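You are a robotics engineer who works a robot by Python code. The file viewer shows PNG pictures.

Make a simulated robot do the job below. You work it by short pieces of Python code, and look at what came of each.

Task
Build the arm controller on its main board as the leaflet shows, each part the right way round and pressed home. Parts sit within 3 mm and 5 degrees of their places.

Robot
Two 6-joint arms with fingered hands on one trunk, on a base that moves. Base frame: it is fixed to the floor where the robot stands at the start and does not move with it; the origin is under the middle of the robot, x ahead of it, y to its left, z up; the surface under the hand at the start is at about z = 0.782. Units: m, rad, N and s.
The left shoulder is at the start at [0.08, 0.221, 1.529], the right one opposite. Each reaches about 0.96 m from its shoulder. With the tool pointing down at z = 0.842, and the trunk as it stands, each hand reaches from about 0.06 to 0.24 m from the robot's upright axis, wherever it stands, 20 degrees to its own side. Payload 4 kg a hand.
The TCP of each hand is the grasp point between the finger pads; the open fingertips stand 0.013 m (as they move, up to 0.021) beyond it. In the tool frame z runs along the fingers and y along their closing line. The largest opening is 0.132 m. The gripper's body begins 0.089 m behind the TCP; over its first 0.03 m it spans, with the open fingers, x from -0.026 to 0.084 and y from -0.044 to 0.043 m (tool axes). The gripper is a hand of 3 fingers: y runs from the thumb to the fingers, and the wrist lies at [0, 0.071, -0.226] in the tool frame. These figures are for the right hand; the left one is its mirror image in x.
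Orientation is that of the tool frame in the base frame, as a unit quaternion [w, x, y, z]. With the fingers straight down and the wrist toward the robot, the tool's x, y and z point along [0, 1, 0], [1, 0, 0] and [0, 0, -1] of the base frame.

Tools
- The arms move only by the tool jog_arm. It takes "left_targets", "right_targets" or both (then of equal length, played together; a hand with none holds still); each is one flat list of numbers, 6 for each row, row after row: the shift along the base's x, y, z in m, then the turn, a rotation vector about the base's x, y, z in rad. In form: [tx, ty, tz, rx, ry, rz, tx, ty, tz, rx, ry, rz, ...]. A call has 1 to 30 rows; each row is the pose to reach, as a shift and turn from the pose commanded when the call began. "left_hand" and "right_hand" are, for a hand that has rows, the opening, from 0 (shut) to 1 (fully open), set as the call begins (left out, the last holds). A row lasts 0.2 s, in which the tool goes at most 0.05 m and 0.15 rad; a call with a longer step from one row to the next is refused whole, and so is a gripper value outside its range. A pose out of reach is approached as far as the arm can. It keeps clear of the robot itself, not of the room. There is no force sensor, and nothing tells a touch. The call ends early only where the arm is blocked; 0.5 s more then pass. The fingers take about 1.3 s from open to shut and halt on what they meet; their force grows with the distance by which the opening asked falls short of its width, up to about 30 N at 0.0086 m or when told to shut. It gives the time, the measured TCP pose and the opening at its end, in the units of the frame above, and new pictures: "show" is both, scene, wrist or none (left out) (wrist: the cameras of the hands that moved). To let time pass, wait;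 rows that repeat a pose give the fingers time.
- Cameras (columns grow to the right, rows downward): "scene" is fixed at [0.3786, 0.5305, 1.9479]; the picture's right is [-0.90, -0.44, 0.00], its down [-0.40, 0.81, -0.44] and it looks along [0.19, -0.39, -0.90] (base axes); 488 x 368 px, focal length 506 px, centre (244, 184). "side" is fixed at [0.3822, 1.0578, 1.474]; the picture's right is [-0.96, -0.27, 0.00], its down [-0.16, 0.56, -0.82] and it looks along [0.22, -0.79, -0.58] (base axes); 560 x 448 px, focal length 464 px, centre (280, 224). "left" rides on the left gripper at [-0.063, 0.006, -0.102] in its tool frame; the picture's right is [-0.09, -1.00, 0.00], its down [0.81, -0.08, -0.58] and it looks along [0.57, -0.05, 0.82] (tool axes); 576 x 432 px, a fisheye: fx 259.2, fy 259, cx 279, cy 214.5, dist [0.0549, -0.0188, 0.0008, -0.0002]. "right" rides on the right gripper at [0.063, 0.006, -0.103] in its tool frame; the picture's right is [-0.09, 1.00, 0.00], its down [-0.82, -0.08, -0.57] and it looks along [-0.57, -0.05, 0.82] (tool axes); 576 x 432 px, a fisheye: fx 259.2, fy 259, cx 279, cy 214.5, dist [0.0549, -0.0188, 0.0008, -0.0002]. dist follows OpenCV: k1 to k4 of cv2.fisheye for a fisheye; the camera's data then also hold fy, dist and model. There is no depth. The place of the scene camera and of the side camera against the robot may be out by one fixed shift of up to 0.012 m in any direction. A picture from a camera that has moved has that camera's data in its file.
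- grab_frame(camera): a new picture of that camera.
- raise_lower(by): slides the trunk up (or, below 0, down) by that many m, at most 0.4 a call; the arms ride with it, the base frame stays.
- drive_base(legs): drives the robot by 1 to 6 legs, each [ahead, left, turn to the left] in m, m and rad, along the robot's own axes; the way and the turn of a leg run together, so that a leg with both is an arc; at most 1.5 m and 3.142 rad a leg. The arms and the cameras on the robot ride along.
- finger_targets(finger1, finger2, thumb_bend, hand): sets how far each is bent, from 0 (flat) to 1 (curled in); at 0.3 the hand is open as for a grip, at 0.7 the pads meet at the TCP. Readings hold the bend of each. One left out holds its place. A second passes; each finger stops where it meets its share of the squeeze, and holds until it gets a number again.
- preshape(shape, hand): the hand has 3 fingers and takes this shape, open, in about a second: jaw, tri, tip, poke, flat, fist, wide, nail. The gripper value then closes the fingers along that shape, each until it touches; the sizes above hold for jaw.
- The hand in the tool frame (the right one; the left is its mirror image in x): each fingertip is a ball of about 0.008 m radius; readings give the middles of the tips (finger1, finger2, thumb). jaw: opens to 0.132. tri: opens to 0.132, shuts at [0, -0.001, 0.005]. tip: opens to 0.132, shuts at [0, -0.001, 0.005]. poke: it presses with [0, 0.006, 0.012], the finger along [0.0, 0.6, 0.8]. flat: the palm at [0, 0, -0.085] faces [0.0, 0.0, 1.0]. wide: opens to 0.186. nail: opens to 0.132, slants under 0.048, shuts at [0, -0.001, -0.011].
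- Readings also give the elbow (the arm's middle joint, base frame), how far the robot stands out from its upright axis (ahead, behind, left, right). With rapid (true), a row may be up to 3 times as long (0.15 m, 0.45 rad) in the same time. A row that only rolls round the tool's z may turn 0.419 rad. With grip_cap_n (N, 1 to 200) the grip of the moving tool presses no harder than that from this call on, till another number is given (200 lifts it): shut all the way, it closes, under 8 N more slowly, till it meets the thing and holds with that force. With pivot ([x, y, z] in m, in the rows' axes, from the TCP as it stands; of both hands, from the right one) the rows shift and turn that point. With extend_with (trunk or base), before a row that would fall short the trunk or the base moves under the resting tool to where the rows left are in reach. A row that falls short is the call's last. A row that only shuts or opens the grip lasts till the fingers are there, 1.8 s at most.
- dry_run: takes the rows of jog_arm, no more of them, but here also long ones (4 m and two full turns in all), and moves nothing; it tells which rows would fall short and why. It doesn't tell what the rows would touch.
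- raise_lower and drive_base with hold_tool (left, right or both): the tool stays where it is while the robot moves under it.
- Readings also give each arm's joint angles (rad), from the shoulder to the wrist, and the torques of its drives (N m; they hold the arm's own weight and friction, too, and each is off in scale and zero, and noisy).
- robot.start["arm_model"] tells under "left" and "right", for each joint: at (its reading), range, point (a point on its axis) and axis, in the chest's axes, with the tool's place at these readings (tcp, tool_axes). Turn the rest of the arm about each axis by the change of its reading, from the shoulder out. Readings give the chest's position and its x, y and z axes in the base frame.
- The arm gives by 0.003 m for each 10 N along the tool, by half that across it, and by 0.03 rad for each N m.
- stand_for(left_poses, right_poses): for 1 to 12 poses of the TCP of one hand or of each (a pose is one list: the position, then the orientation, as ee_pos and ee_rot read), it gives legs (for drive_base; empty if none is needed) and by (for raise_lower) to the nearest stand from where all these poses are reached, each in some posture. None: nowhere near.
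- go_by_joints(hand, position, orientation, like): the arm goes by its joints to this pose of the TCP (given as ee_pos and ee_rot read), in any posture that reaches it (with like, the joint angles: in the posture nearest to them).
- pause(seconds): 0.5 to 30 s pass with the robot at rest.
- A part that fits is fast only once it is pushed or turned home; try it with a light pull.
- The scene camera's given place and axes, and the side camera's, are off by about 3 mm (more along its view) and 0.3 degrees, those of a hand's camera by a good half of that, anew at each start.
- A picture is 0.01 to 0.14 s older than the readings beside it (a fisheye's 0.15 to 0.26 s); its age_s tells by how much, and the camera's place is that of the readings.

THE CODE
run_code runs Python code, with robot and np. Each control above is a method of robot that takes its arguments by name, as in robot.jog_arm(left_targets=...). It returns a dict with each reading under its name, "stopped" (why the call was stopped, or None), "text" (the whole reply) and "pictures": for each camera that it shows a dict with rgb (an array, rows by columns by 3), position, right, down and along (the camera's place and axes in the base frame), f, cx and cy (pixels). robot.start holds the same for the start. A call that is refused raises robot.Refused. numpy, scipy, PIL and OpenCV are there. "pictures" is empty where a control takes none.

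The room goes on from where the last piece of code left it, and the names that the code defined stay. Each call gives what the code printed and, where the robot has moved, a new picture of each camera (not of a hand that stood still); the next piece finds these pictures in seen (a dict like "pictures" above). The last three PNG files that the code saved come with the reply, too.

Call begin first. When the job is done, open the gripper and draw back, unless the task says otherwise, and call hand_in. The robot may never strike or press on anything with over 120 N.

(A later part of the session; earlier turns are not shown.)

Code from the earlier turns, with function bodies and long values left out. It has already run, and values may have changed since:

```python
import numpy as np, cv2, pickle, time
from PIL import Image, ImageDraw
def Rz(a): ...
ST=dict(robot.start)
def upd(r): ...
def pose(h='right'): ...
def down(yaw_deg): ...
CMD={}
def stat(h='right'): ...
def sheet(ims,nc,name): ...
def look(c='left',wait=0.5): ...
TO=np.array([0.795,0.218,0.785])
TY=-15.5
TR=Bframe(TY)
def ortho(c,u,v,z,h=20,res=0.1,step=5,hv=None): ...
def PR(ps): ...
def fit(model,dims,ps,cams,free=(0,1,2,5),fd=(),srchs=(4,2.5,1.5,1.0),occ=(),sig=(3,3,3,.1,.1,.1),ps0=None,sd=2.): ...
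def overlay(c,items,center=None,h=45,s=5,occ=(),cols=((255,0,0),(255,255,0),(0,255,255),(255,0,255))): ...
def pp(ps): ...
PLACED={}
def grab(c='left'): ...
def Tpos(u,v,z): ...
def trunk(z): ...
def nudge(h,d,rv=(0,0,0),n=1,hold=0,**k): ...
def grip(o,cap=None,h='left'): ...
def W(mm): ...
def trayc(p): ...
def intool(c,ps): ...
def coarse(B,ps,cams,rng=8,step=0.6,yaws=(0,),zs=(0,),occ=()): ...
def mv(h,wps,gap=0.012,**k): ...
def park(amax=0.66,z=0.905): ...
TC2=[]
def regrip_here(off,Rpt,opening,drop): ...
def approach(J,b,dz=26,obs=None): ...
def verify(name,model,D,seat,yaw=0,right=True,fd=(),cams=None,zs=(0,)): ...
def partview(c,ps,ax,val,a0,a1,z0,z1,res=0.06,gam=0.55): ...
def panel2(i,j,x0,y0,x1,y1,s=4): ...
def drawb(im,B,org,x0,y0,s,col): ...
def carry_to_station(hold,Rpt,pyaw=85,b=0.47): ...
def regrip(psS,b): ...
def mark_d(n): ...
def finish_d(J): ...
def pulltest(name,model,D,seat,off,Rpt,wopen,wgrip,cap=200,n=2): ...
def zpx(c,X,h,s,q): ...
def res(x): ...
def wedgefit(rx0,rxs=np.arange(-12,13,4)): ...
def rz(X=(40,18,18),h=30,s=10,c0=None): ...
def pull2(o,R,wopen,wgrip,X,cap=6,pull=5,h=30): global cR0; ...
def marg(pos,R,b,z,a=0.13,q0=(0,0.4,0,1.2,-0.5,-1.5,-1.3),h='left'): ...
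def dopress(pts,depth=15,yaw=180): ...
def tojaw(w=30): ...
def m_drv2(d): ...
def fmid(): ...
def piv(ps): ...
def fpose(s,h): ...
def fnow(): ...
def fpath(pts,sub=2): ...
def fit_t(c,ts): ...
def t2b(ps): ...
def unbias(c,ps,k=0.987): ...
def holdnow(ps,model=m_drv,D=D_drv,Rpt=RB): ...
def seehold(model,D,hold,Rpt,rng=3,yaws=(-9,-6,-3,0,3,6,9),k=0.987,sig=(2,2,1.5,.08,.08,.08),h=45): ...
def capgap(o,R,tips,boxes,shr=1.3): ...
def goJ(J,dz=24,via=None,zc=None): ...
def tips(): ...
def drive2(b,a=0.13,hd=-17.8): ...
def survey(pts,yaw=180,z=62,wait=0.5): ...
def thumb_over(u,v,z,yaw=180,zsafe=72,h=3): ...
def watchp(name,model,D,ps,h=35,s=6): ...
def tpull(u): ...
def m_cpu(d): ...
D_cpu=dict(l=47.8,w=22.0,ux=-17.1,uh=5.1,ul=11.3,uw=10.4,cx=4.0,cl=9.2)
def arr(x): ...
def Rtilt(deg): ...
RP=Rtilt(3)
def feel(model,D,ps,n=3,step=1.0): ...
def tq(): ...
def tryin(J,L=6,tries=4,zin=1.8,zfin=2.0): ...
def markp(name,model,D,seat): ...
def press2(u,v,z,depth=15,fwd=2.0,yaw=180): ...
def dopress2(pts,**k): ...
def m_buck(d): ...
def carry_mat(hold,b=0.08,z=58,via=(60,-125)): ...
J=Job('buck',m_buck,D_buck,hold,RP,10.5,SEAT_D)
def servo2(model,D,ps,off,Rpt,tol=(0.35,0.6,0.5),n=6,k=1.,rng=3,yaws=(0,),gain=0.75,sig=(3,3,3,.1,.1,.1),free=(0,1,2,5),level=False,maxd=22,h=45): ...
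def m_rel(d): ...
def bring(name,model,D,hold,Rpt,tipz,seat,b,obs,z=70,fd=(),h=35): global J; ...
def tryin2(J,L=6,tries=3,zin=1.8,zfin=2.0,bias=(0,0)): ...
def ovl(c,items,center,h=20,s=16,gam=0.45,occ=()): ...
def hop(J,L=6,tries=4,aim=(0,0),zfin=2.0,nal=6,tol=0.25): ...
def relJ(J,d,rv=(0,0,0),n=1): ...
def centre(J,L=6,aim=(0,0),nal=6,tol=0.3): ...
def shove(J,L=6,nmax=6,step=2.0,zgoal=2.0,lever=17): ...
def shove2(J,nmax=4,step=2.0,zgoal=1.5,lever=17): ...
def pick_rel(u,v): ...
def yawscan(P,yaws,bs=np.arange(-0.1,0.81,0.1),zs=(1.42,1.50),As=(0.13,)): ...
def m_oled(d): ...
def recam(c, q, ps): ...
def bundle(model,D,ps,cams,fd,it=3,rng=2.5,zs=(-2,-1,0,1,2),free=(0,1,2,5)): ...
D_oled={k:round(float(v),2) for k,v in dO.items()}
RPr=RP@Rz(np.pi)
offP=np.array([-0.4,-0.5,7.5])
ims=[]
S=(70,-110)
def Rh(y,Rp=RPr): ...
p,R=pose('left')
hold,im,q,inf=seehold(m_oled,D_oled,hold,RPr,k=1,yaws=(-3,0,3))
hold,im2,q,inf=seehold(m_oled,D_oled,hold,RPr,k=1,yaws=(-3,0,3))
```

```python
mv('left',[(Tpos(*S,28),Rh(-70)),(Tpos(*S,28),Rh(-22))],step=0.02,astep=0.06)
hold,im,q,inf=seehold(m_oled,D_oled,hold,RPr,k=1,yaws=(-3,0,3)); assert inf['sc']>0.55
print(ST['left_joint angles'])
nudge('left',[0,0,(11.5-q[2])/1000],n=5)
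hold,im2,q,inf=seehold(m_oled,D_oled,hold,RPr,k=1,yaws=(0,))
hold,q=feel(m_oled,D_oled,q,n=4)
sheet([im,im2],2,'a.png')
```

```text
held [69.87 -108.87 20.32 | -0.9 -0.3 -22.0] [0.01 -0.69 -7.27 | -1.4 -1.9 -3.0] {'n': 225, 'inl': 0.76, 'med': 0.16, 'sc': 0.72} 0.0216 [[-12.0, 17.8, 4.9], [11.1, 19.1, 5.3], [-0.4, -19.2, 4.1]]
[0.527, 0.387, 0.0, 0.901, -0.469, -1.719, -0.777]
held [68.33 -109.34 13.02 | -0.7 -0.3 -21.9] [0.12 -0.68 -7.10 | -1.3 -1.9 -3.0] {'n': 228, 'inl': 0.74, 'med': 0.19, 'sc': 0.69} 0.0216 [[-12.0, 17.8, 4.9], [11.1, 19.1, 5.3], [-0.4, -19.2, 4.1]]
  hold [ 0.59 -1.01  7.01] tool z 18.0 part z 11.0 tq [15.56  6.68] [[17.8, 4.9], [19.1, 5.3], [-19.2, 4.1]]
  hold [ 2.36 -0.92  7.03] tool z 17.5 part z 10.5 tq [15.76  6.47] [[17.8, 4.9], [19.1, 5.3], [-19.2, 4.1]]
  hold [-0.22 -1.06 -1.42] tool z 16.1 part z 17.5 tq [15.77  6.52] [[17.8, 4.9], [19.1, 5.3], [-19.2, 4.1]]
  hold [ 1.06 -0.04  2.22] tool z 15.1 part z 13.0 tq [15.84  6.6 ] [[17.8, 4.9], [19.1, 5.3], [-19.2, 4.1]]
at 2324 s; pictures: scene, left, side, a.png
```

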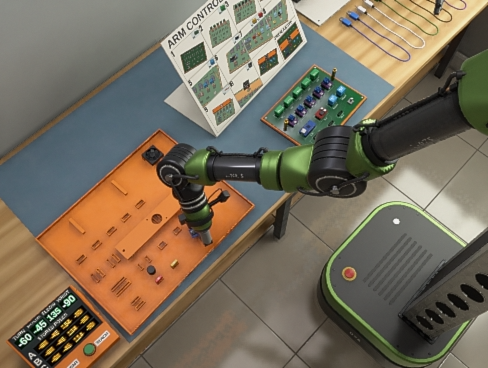

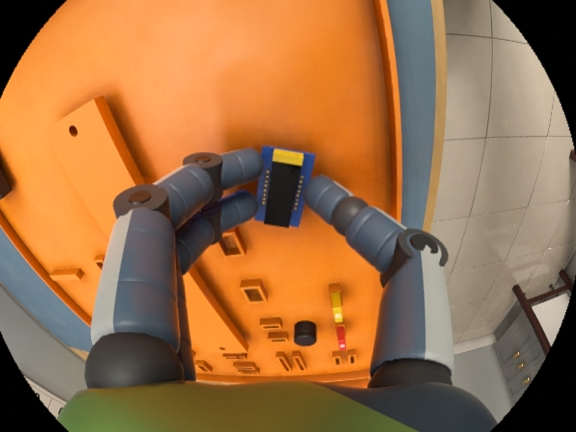

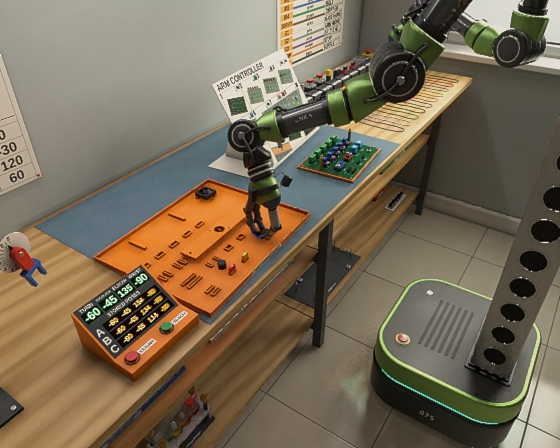

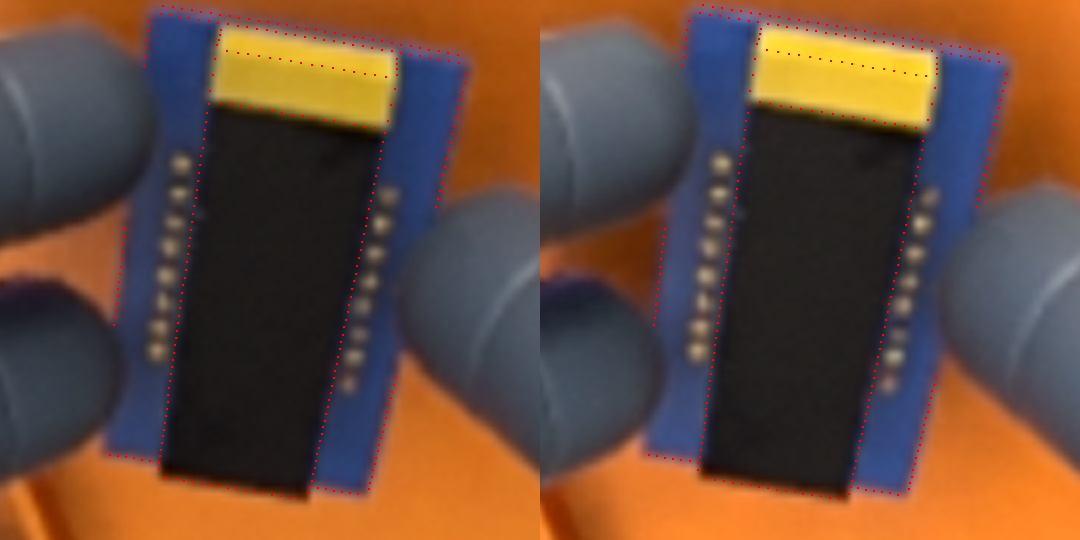

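```python
hold=(np.array([0.1,-0.7,7.1]),J.hold[1]*0+RPr@Rz(np.radians(-3)))
hold,im,q,inf=seehold(m_oled,D_oled,hold,RPr,k=1,yaws=(-2,0,2))
def touchdown(n=5,step=0.8,thr=0.55):
    t0=tq()
    for i in range(n):
        nudge('left',[0,0,-step/1000]); upd(robot.pause(seconds=0.5)); d=tq()-t0; print('  z %.1f'%((pose('left')[0][2]-TO[2])*1000),'dtq',d.round(2),tips())
        if d[0]<-thr: return True
    return False
print(touchdown(4))
hold,im2,q,inf=seehold(m_oled,D_oled,hold,RPr,k=1,yaws=(0,))
sheet([im,im2],2,'a.png')
```

```text
held [68.83 -110.53 8.12 | -0.9 -0.4 -21.9] [0.14 -0.67 -7.02 | -1.3 -1.9 -3.0] {'n': 231, 'inl': 0.75, 'med': 0.18, 'sc': 0.7} 0.0216 [[-12.0, 17.8, 4.9], [11.1, 19.1, 5.3], [-0.4, -19.2, 4.1]]
  z 14.7 dtq [-0.26 -0.49] [[17.8, 4.9], [19.1, 5.3], [-19.2, 4.1]]
  z 15.3 dtq [-0.65 -1.13] [[17.8, 4.9], [19.1, 5.3], [-19.2, 4.1]]
True
held [68.59 -109.22 8.60 | -0.9 -0.0 -21.8] [0.04 -0.63 -6.86 | -1.4 -1.6 -2.8] {'n': 231, 'inl': 0.74, 'med': 0.19, 'sc': 0.69} 0.0216 [[-12.0, 17.8, 4.9], [11.1, 19.1, 5.3], [-0.4, -19.2, 4.1]]
at 2327 s; pictures: scene, side, a.png
```

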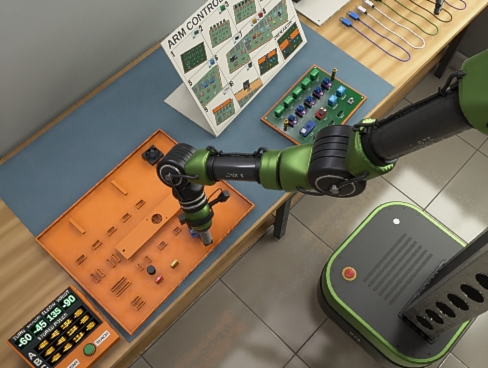

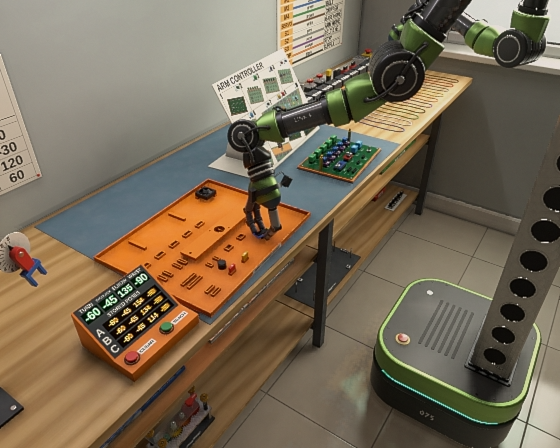

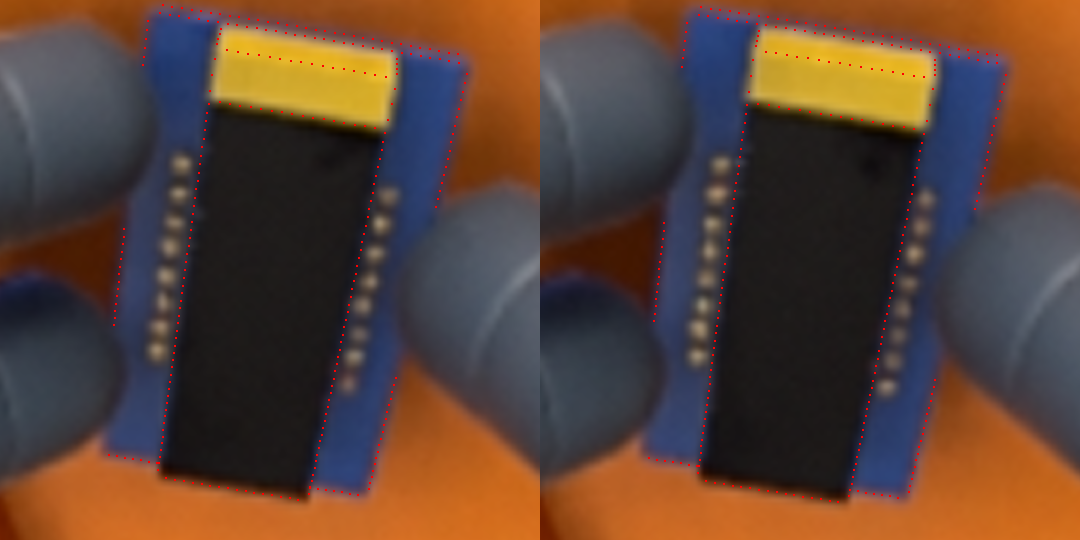

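```python
nudge('left',[0,0,0.0006]); grip(W(31),6); upd(robot.pause(seconds=1.0)); print(tips())
nudge('left',[0,0,0.012],n=5); grip(W(36),200); nudge('left',[0,0,0.04],n=4)
c=trayc(look()); ps=coarse(m_oled(D_oled),q,[c],4,0.5,yaws=(-3,0,3)); ps,_,inf=fit(m_oled,D_oled,ps,[c]); print(pp(ps),inf); psO=ps
mv('left',[(Tpos(*S,70),down(TY-70)),(Tpos(*S,70),down(TY-125))],step=0.02,astep=0.1)
park(); drive2(0.3); mv('left',[(Tpos(*S,70),down(TY-175))],astep=0.1); drive2(0.55); trunk(1.48); stat()
```

```text
[[21.7, 5.1], [22.9, 5.4], [-24.1, 4.8]]
[69.42 -107.74 7.96 | -0.9 -0.0 -21.5] {'n': 288, 'inl': 0.78, 'med': 0.19}
base [  0.127   0.304 -17.475] None tool moved [0.4 5.8 0.7]
base [  0.133   0.554 -18.335] None tool moved [-0.1  1.1  0.6]
right [0.643  0.0458 0.9748] yaw 175.3 z [ 0.0182  0.2062 -0.9783] w 0.1312 q [ 0.429 -0.031  0.     1.984  0.553 -1.47   2.634] chest [0.3001, 0.4813, 1.4802] t 2357.6
at 2358 s; pictures: scene, right, left, side
```

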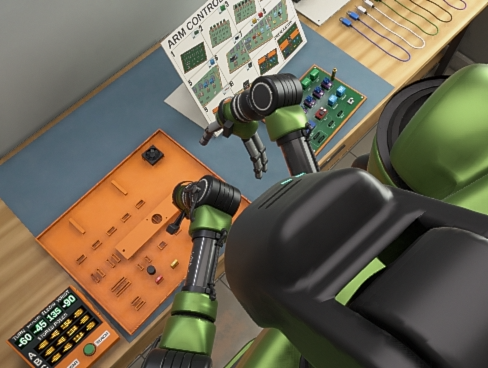

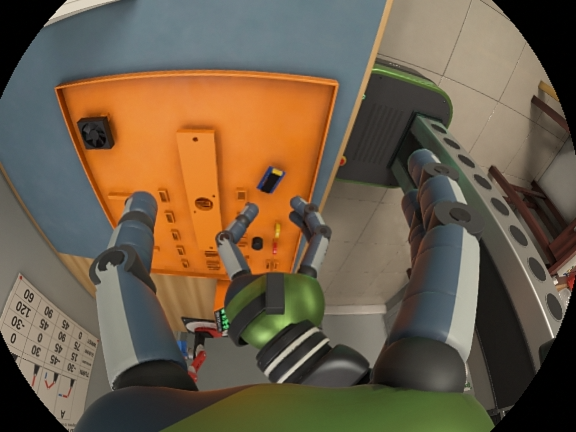

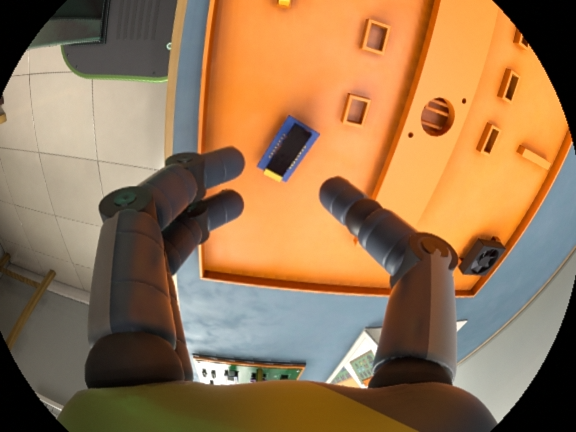

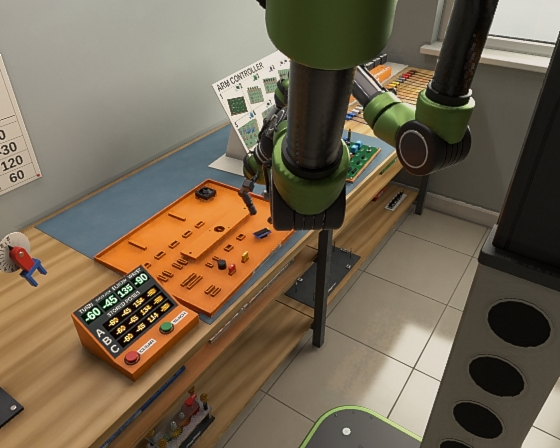

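```python
ps=psO.copy(); ps[3:5]=0; ps[2]=8.7
R=TR@PR(ps)@RP.T; tcp=Tpos(*ps[:3])-R@offP/1000; print(marg(tcp,R,0.55,1.48,q0=ST['left_joint angles']))
mv('left',[(tcp+[0,0,0.045],R),(tcp+[0,0,0.02],R)],hand=W(31),step=0.015,astep=0.08)
hold,im0,ps=servo2(m_oled,D_oled,ps,offP+[0,0,14],RP,tol=(0.6,0.6,1.5),rng=6,yaws=(-3,0,3))
hold,im,ps=servo2(m_oled,D_oled,ps,offP+[0,0,1.0],RP,n=5)
print(tips(),hold[0].round(2)); hold,q=feel(m_oled,D_oled,ps,n=2); sheet([im0,im],2,'a.png')
```

```text
(0.59, array([-0.86,  0.37,  0.  ,  0.97, -0.42, -0.81, -2.41]))
servo 3 [69.81 -106.53 9.10 | 0.0 0.0 -21.4] err [ 0.17  0.48 -0.35] [ 0.5  0.2 -0.4] {'n': 293, 'inl': 0.77, 'med': 0.18}
servo 2 [70.56 -105.48 10.36 | 0.0 0.0 -21.4] err [-0.16 -0.31  0.24] [ 0.1 -0.1  0.1] {'n': 286, 'inl': 0.79, 'med': 0.17}
[[22.9, 4.5], [24.1, 5.1], [-25.6, 4.2]] [-0.55 -0.84  8.73]
  hold [-0.71 -2.39  7.82] tool z 16.6 part z 8.7 tq [15.49  7.47] [[22.9, 4.5], [24.1, 5.1], [-25.6, 4.2]]
  hold [-0.33 -2.95  6.89] tool z 16.4 part z 9.4 tq [15.63  7.55] [[22.9, 4.5], [24.1, 5.1], [-25.6, 4.2]]
at 2368 s; pictures: scene, left, side, a.png
```

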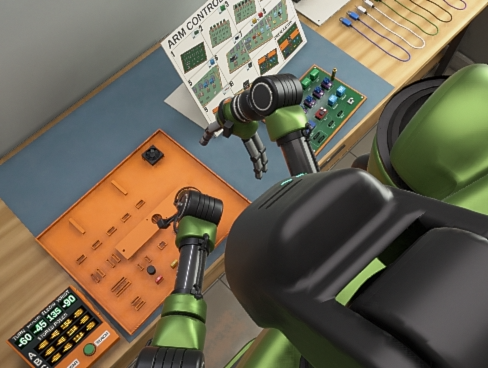

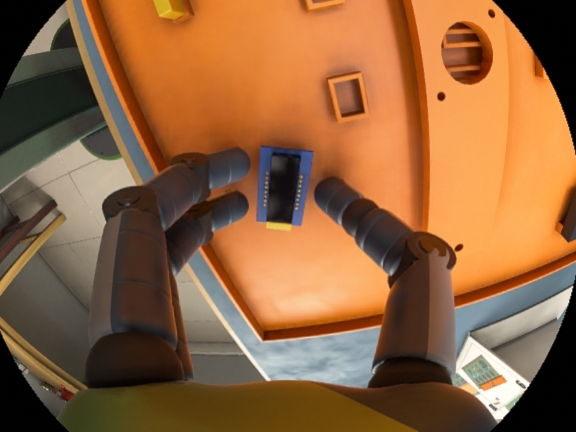

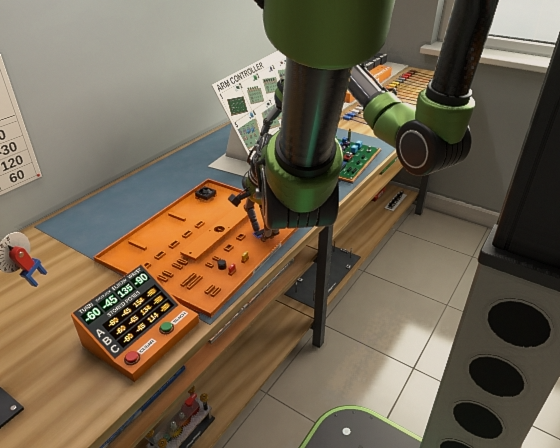

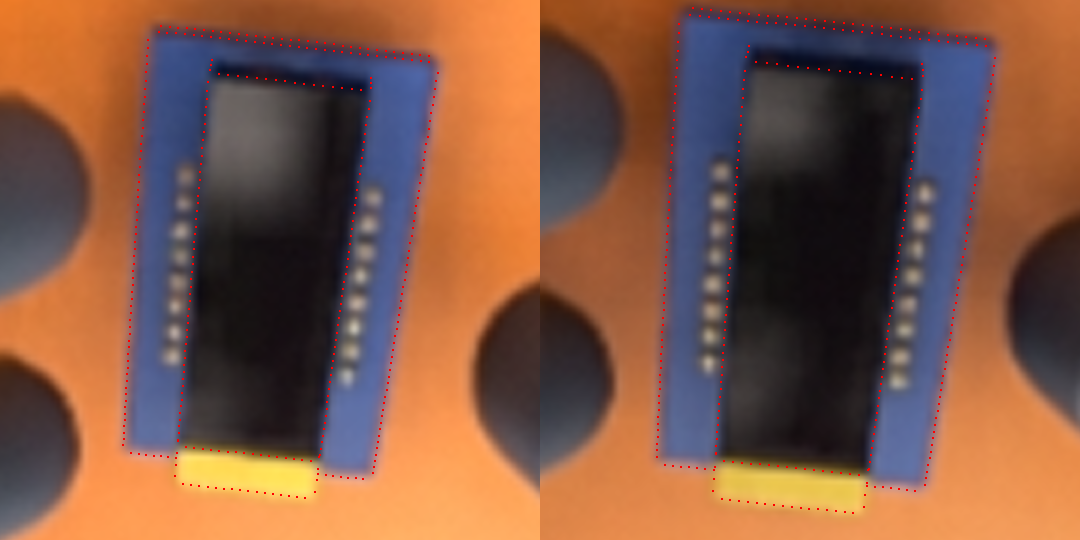

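```python
hold,im,ps=servo2(m_oled,D_oled,q,offP+[0,-0.2,-0.3],RP,tol=(0.5,0.7,0.8),n=5)
print(touchdown(3,0.6,0.4))
c=trayc(look()); p=coarse(m_oled(D_oled),ps,[c],3,0.5); q,_,inf=fit(m_oled,D_oled,p,[c],srchs=(2,1.3,1)); hold=intool(c,q); print(hold[0].round(2),inf)
assert abs(hold[0][1]+0.7)<1.6 and 6<hold[0][2]<8
grip(W(16),6); upd(robot.pause(seconds=1.0)); print(ST['left_grip_width'],tips())
nudge('left',[0,0,0.011],n=7); ims=[]
for i in range(3):
    hold,im,q,inf=seehold(m_oled,D_oled,hold,RP,k=1,yaws=(-4,0,4)); ims.append(im); upd(robot.pause(seconds=2))
sheet(ims,3,'a.png')
```

```text
servo 0 [69.83 -107.02 9.19 | 0.0 0.0 -21.6] err [ 0.18 -0.44  0.06] [ 0.2 -0.2  0. ] {'n': 289, 'inl': 0.82, 'med': 0.15}
  z 15.1 dtq [-0.53 -0.23] [[22.9, 4.5], [24.1, 5.1], [-25.6, 4.2]]
True
[-0.8   0.29  7.3 ] {'n': 288, 'inl': 0.77, 'med': 0.18}
0.0215 [[19.2, 4.7], [19.1, 4.5], [-18.3, 2.4]]
held [69.11 -106.38 20.54 | 2.7 0.5 -21.7] [-0.76 -0.60 -6.42 | 2.9 0.4 -0.1] {'n': 226, 'inl': 0.71, 'med': 0.16, 'sc': 0.68} 0.0215 [[-12.7, 19.2, 4.7], [11.7, 19.1, 4.5], [-0.2, -18.3, 2.4]]
held [69.38 -105.76 20.52 | 1.9 0.0 -21.8] [-0.74 0.06 -6.54 | 2.1 -0.1 -0.1] {'n': 226, 'inl': 0.7, 'med': 0.2, 'sc': 0.65} 0.0215 [[-12.7, 19.2, 4.7], [11.7, 19.1, 4.5], [-0.3, -18.4, 2.8]]
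held [69.39 -105.77 20.49 | 1.9 0.0 -21.8] [-0.72 0.06 -6.57 | 2.1 -0.1 -0.1] {'n': 227, 'inl': 0.71, 'med': 0.21, 'sc': 0.65} 0.0215 [[-12.7, 19.2, 4.7], [11.7, 19.1, 4.5], [-0.3, -18.4, 2.8]]
at 2382 s; pictures: scene, left, side, a.png
```

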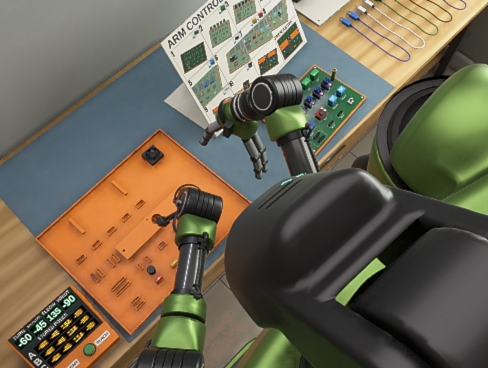

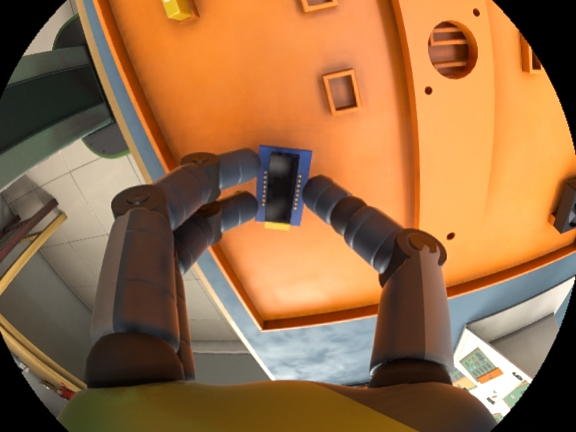

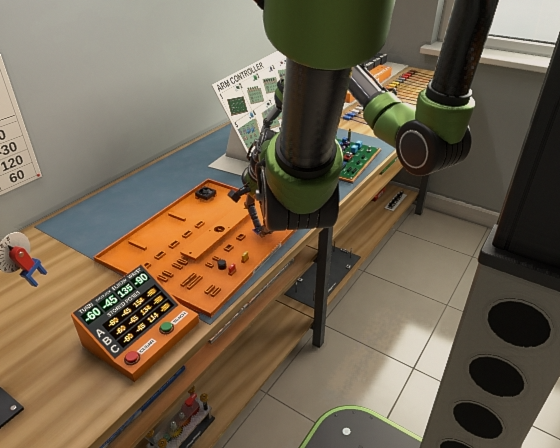

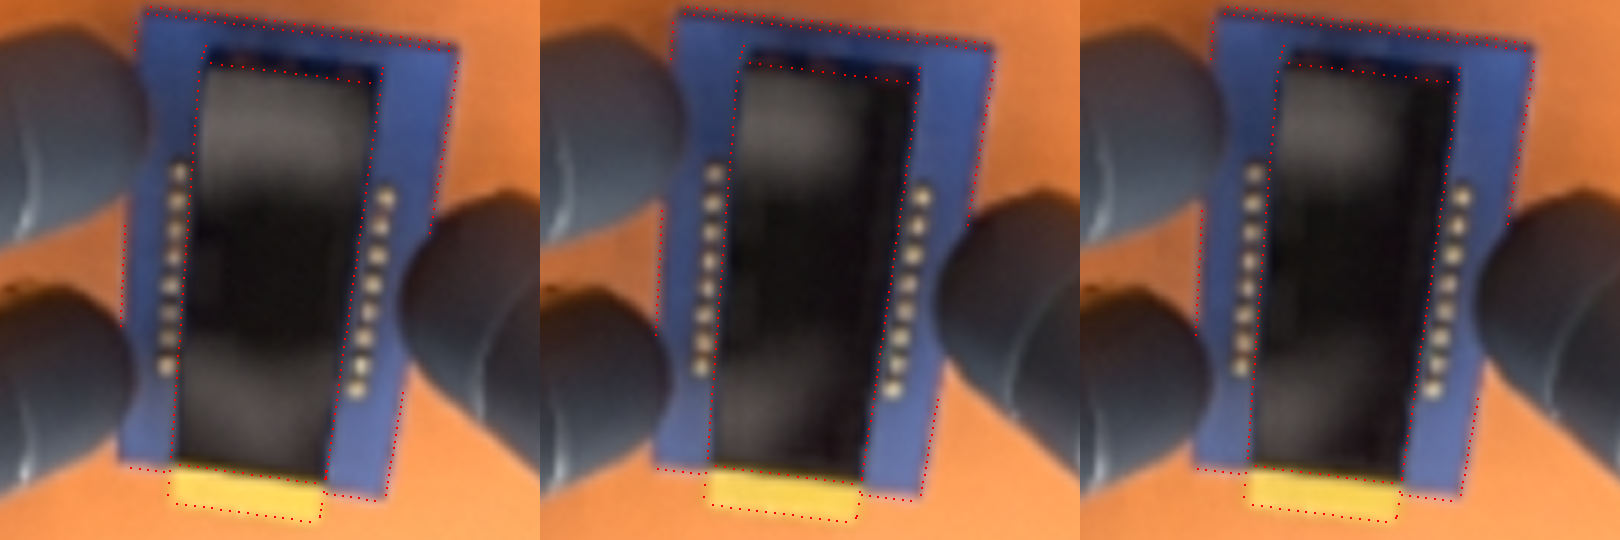

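```python
mv('left',[(Tpos(*S,40),Rh(5))],step=0.01,astep=0.06)
drive2(0.36)
park()
bring('oled',m_oled,D_oled,hold,RP,10.5,12.6,0.10,(-72,-60),z=62,h=42)
stat()
```

```text
base [  0.133   0.358 -17.647] None tool moved [0.7 2.4 1.4]
base [  0.129   0.097 -18.163] None tool moved [ 2.2 -1.6  0.5]
held [312.02 -102.54 43.36 | 2.9 -0.1 1.8] [-0.73 -0.14 -6.87 | 5.0 -0.1 -0.1] {'n': 240, 'inl': 0.72, 'med': 0.24, 'sc': 0.63} 0.022 [[-12.7, 19.2, 4.7], [11.7, 19.1, 4.5], [-0.2, -18.6, 4.0]]
gap [39.1 39.  -0.6] (0.87, array([-0.87,  0.25,  0.  ,  1.2 , -0.49, -1.14, -2.07]))
  oled tip err [ 1.19 -1.5 ] dz 20.08 ang [-1.2 -1.1  0.1] | cmd err [ 1.19 -1.5 ] dz 20.1| inl 0.72 hold [-1.14 -0.21 -6.69 | 4.1 -1.1 -0.1]
  oled tip err [-1.16  0.56] dz 12.48 ang [ 0.5 -0.2 -0.2] | cmd err [-1.16  0.56] dz 12.5| inl 0.75 hold [-1.00 -0.12 -6.84 | 4.9 -1.2 -0.1]
[-73.22 -66.71 25.07 | 0.7 -0.3 -0.1] {'l': 42.0, 'w': 24.0, 'gx': -1.16, 'gh': 4.05, 'gl': 36.26, 'gw': 13.09, 'yx': 18.7, 'yl': 4.17, 'yh': 4.45} {'n': 480, 'inl': 0.74, 'med': 0.2}
right [ 0.4823 -0.2874  0.8686] yaw 176.2 z [ 0.0123  0.2425 -0.9701] w 0.1312 q [ 0.25  -0.239  0.     1.866  0.548 -1.124  2.618] chest [0.1555, 0.0532, 1.4803] t 2414.8
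at 2415 s; pictures: scene, right, left, side, a.png
```

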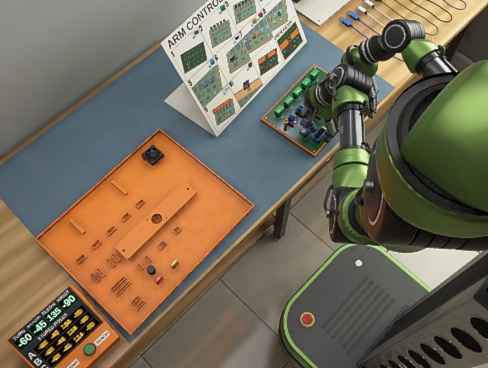

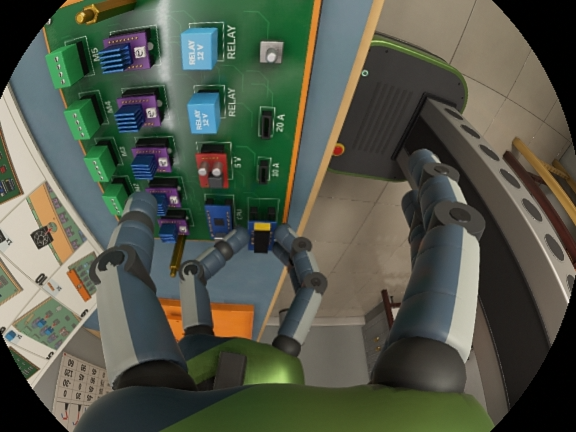

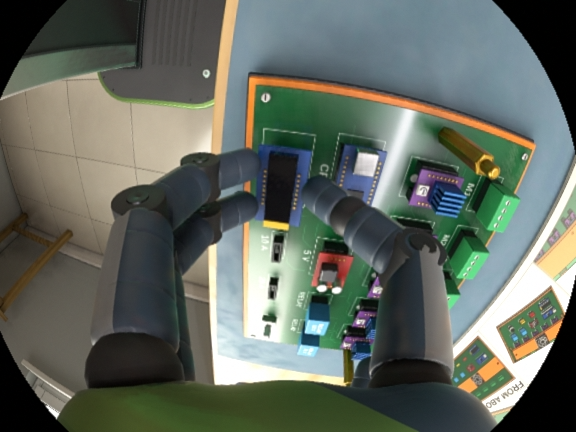

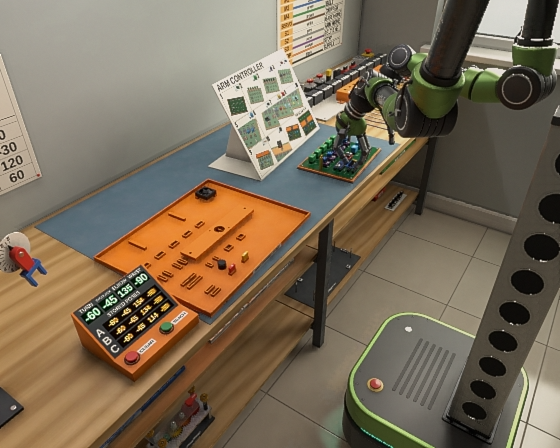

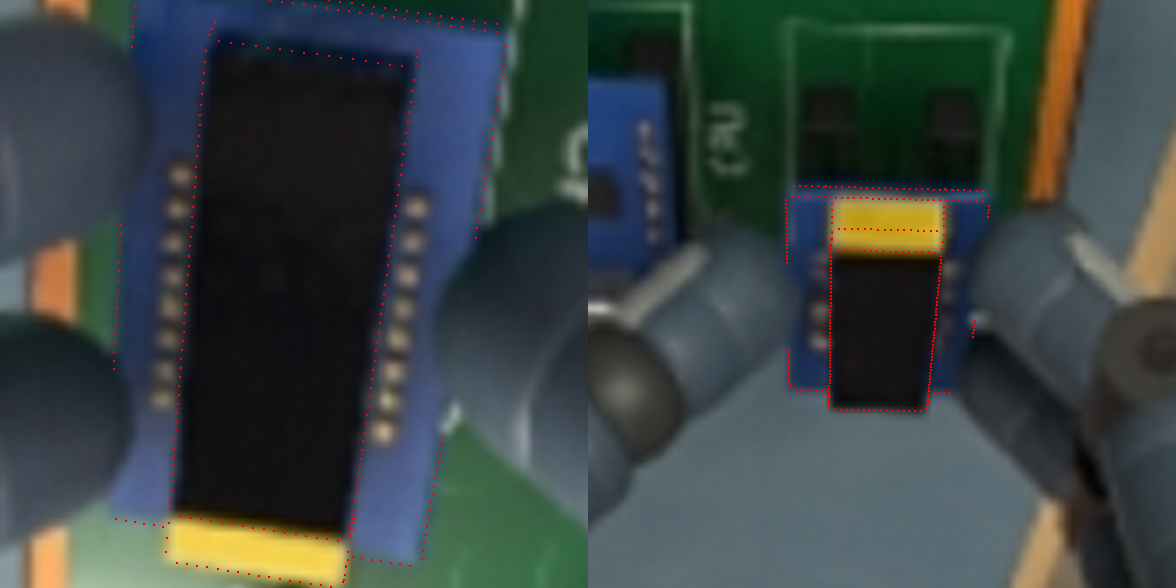

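```python
ok=tryin(J,tries=2,zfin=2.2); print(ok); J.show(h=45,sc=7)
```

```text
oled tip err [0.55 0.64] dz 7.85 ang [ 0.4  0.3 -0.2] | cmd err [0.28 0.32] dz 8.0| inl 0.74 hold [-0.80 -0.16 -7.01 | 4.9 -0.7 -0.2]
  oled tip err [-0.05 -0.12] dz 8.81 ang [ 0.1 -0.4 -0.5] | cmd err [-0.02 -0.04] dz 8.9| inl 0.68 hold [-0.97 -0.67 -6.75 | 4.6 -1.4 -0.4]
  oled tip err [-0.44 -0.28] dz 4.82 ang [ 0.1 -0.3 -0.4] | cmd err [0. 0.] dz 4.2| inl 0.74 hold [-0.82 -0.63 -6.78 | 4.6 -1.2 -0.4]
   dtq [-0.6 -0.2] [[19.2, 4.7], [19.1, 4.5], [-17.9, 3.0]]
  oled tip err [-0.08  0.1 ] dz 1.60 ang [ 7.3 -0.2 -0.1] | cmd err [0. 0.] dz 2.2| inl 0.62 hold [-0.66 -2.08 -8.32 | 11.7 -1.1 -0.0]
   dtq [-1.2 -0.8] [[16.0, 3.4], [18.3, 3.9], [-15.7, 3.4]]
True
at 2420 s; pictures: scene, left, side, a.png
```

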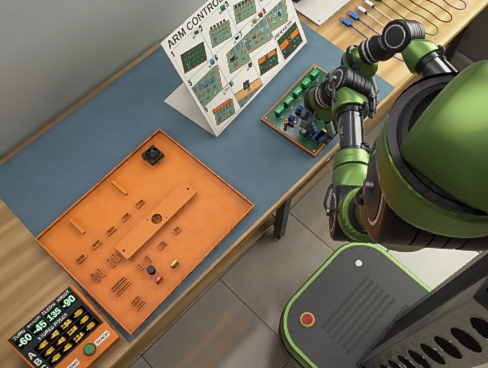

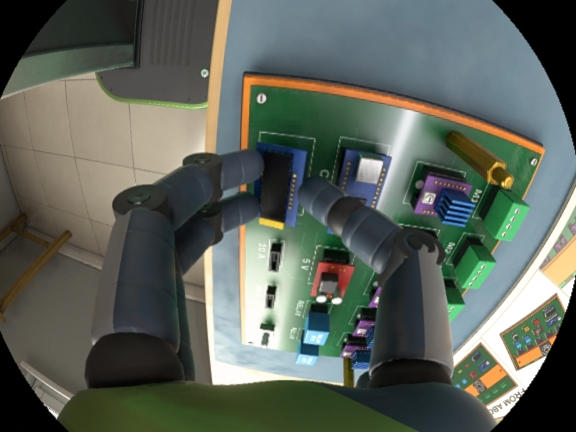

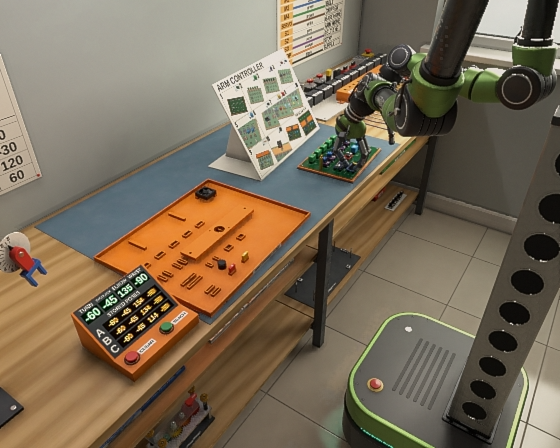

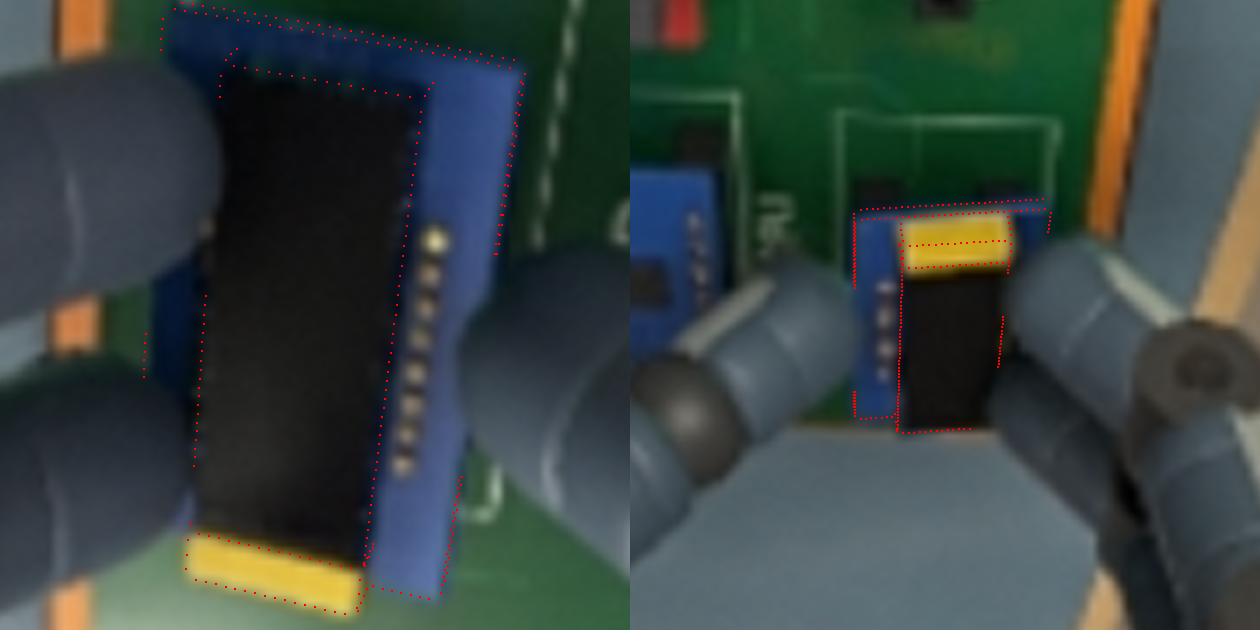

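```python
grip(W(25),6); upd(robot.pause(seconds=1.0)); print(tips()); nudge('left',[0,0,0.010],n=6)
ps,ims=watchp('oled',m_oled,D_oled,np.array([-72,-67.9,14,0.08,0,0]),h=45,s=7); sheet(ims,2,'a.png')
```

```text
[[18.8, 5.1], [18.8, 4.6], [-18.1, 3.3]]
oled [-72.12 -67.19 12.76 | 0.3 0.5 0.1] sc 0.67 thumb [-70.8 -46.5  25. ] [-20.4, 3.7] tool [-70.6 -66.2  31.3] tq [14.01  7.42]
at 2424 s; pictures: scene, left, side, a.png
```

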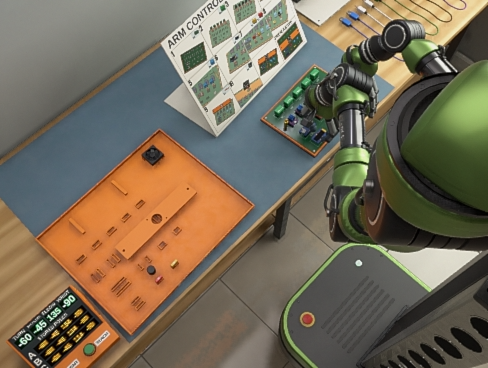

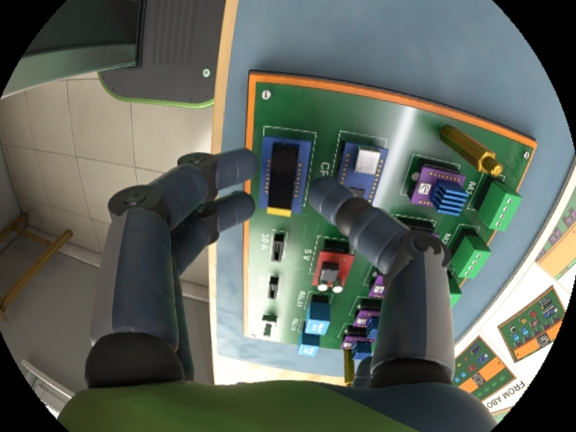

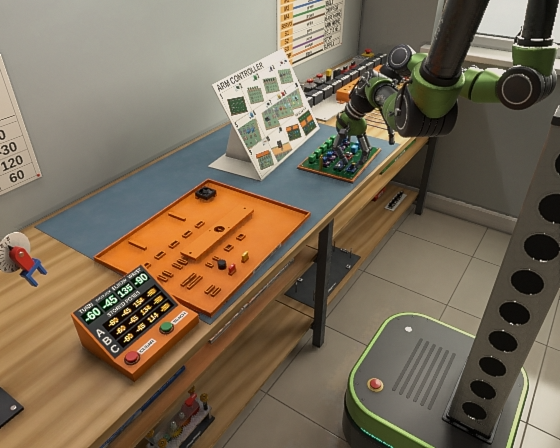

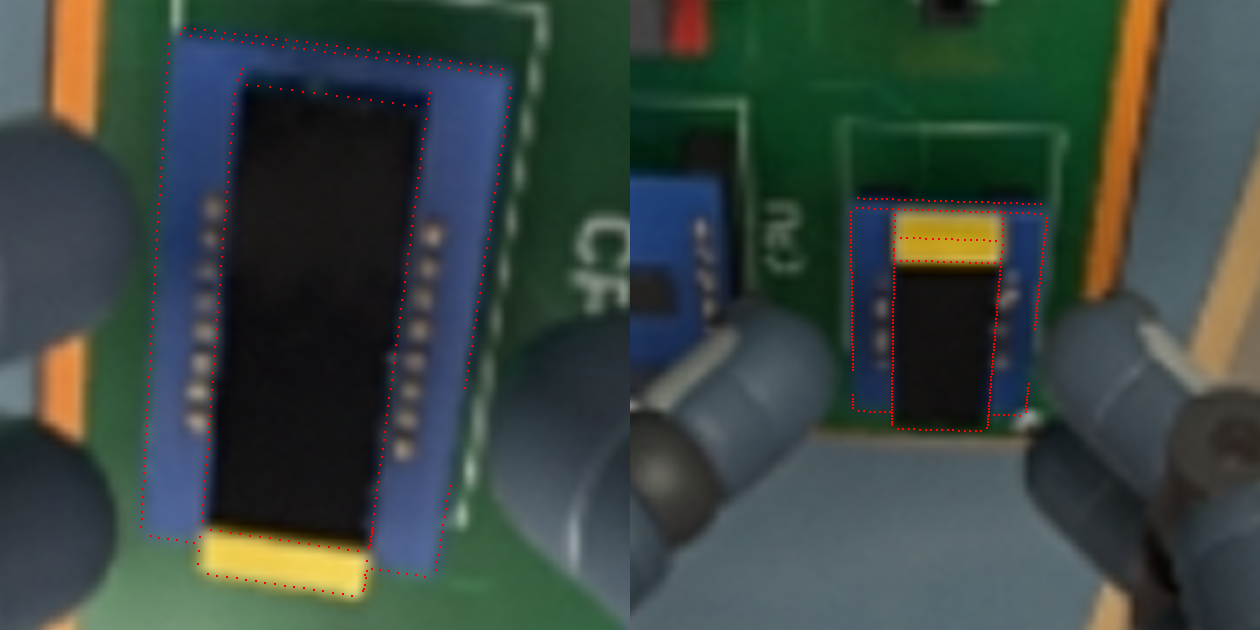

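```python
nudge('left',[0,0,0.025],n=4); grip(W(30),200)
markp('oled',m_oled,D_oled,12.6)
dopress2([(-72,-67.7,16.6)],depth=18,fwd=2)
ps,cams=verify('oled',m_oled,D_oled,12.6)
verify('cpu',m_cpu,D_cpu,12.6,cams=cams)
sheet([overlay(c,[(m_oled(D_oled),ps)],h=45,s=7) for c in cams],2,'a.png')
```

```text
press -72 -67.7 dtorque [-12.  -12.2] thumb [-31.5, 3.4] [-29.3, 3.5]
VERIFY oled off [0.13 0.20 0.32 | 1.0 0.3 0.7] {'n': 537, 'inl': 0.72, 'med': 0.24} sc 0.65 
VERIFY cpu off [-0.21 0.01 0.24 | 0.6 -0.1 -0.5] {'n': 663, 'inl': 0.64, 'med': 0.27} sc 0.56
at 2445 s; pictures: scene, left, side, a.png
```

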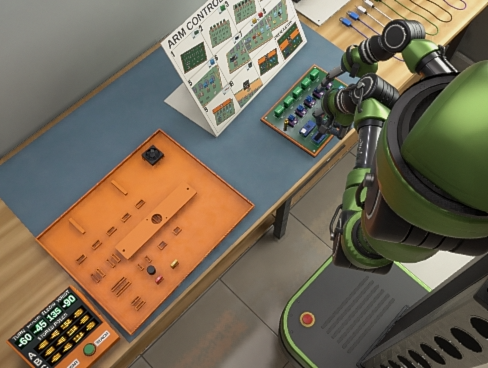

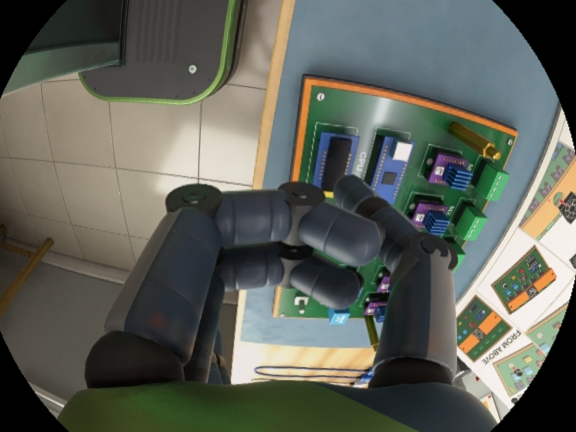

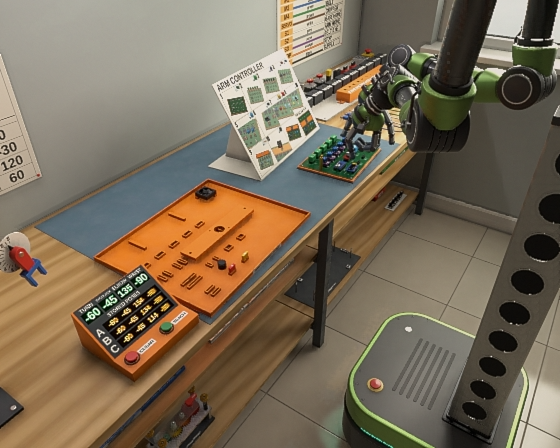

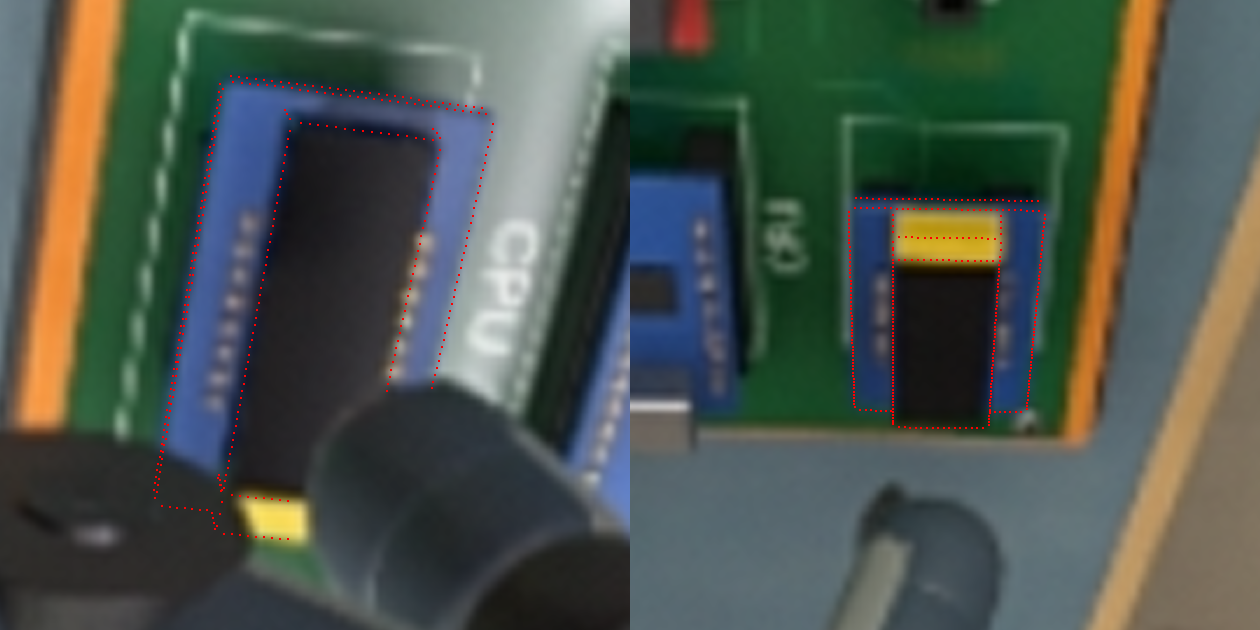

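```python
tojaw(27)
others=[b for k,v in PLACED.items() if k!='oled' for b in v]
for t in(0,3,-3,-6):
    R=Rtilt(t).T
    for dy in(0,-1,-2):
        o=np.array([-72,-67.2+dy,12.6])-R@np.array([-0.4,-0.5,7.5]); print(t,dy,o.round(1),capgap(o,R,ST['left_fingertips'],others))
print(tips())
```

```text
0 0 [-71.6 -67.7  20.1] [41.2 42.9 -0.8]
0 -1 [-71.6 -68.7  20.1] [42.2 43.9  0.1]
0 -2 [-71.6 -69.7  20.1] [43.2 44.9  1. ]
3 0 [-71.6 -67.3  20.1] [41.2 42.9 -1.4]
3 -1 [-71.6 -68.3  20.1] [42.2 43.9 -0.5]
3 -2 [-71.6 -69.3  20.1] [43.2 44.9  0.3]
-3 0 [-71.6 -68.1  20.1] [41.3 42.9  0. ]
-3 -1 [-71.6 -69.1  20.1] [42.3 43.9  0.8]
-3 -2 [-71.6 -70.1  20.1] [43.3 44.9  1.7]
-6 0 [-71.6 -68.5  20. ] [41.3 42.9  0.9]
-6 -1 [-71.6 -69.5  20. ] [42.3 43.9  1.7]
-6 -2 [-71.6 -70.5  20. ] [43.3 44.9  2.5]
[[20.8, 5.4], [22.5, 6.3], [-22.1, 3.9]]
at 2450 s; pictures: scene, left, side
```

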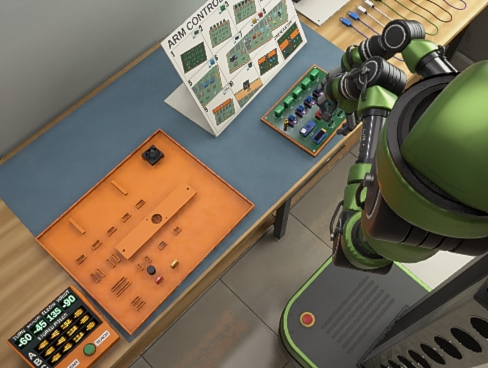

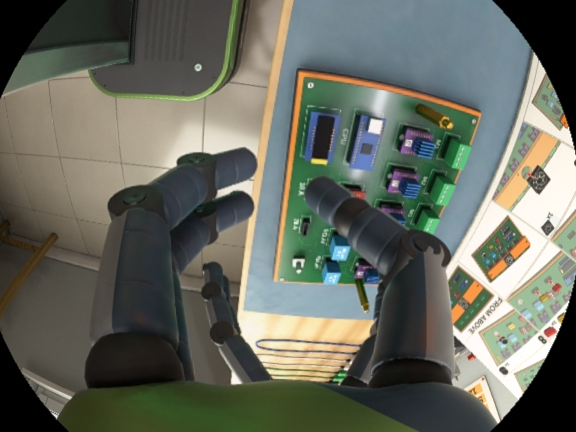

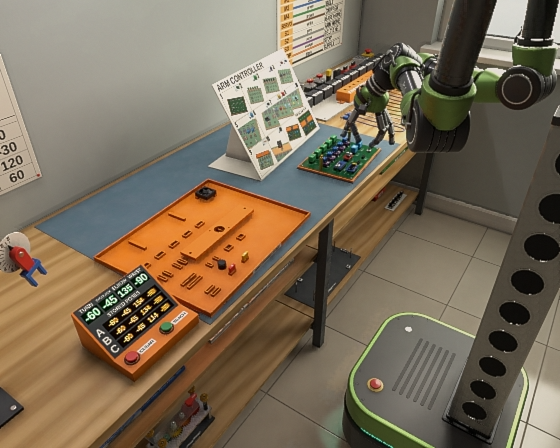

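```python
grip(W(26.5),6)
ims=pull2(np.array([-71.6,-68.7,19.4]),Rtilt(-3).T,26.5,16,(-72,-67,13),cap=5,pull=3.5)
ps,cams=verify('oled',m_oled,D_oled,12.6); verify('cpu',m_cpu,D_cpu,12.6,cams=cams)
sheet(ims,2,'a.png')
```

```text
pull: width 0.0213 0.0182 hand rose 4.5 of 3.5 dtorque [1.8 1.8]
VERIFY oled off [0.14 0.19 0.24 | 0.1 0.2 0.3] {'n': 642, 'inl': 0.82, 'med': 0.2} sc 0.73 
VERIFY cpu off [-0.37 0.15 0.03 | 0.4 -0.3 -0.5] {'n': 608, 'inl': 0.73, 'med': 0.23} sc 0.60
at 2470 s; pictures: scene, left, side, a.png
```

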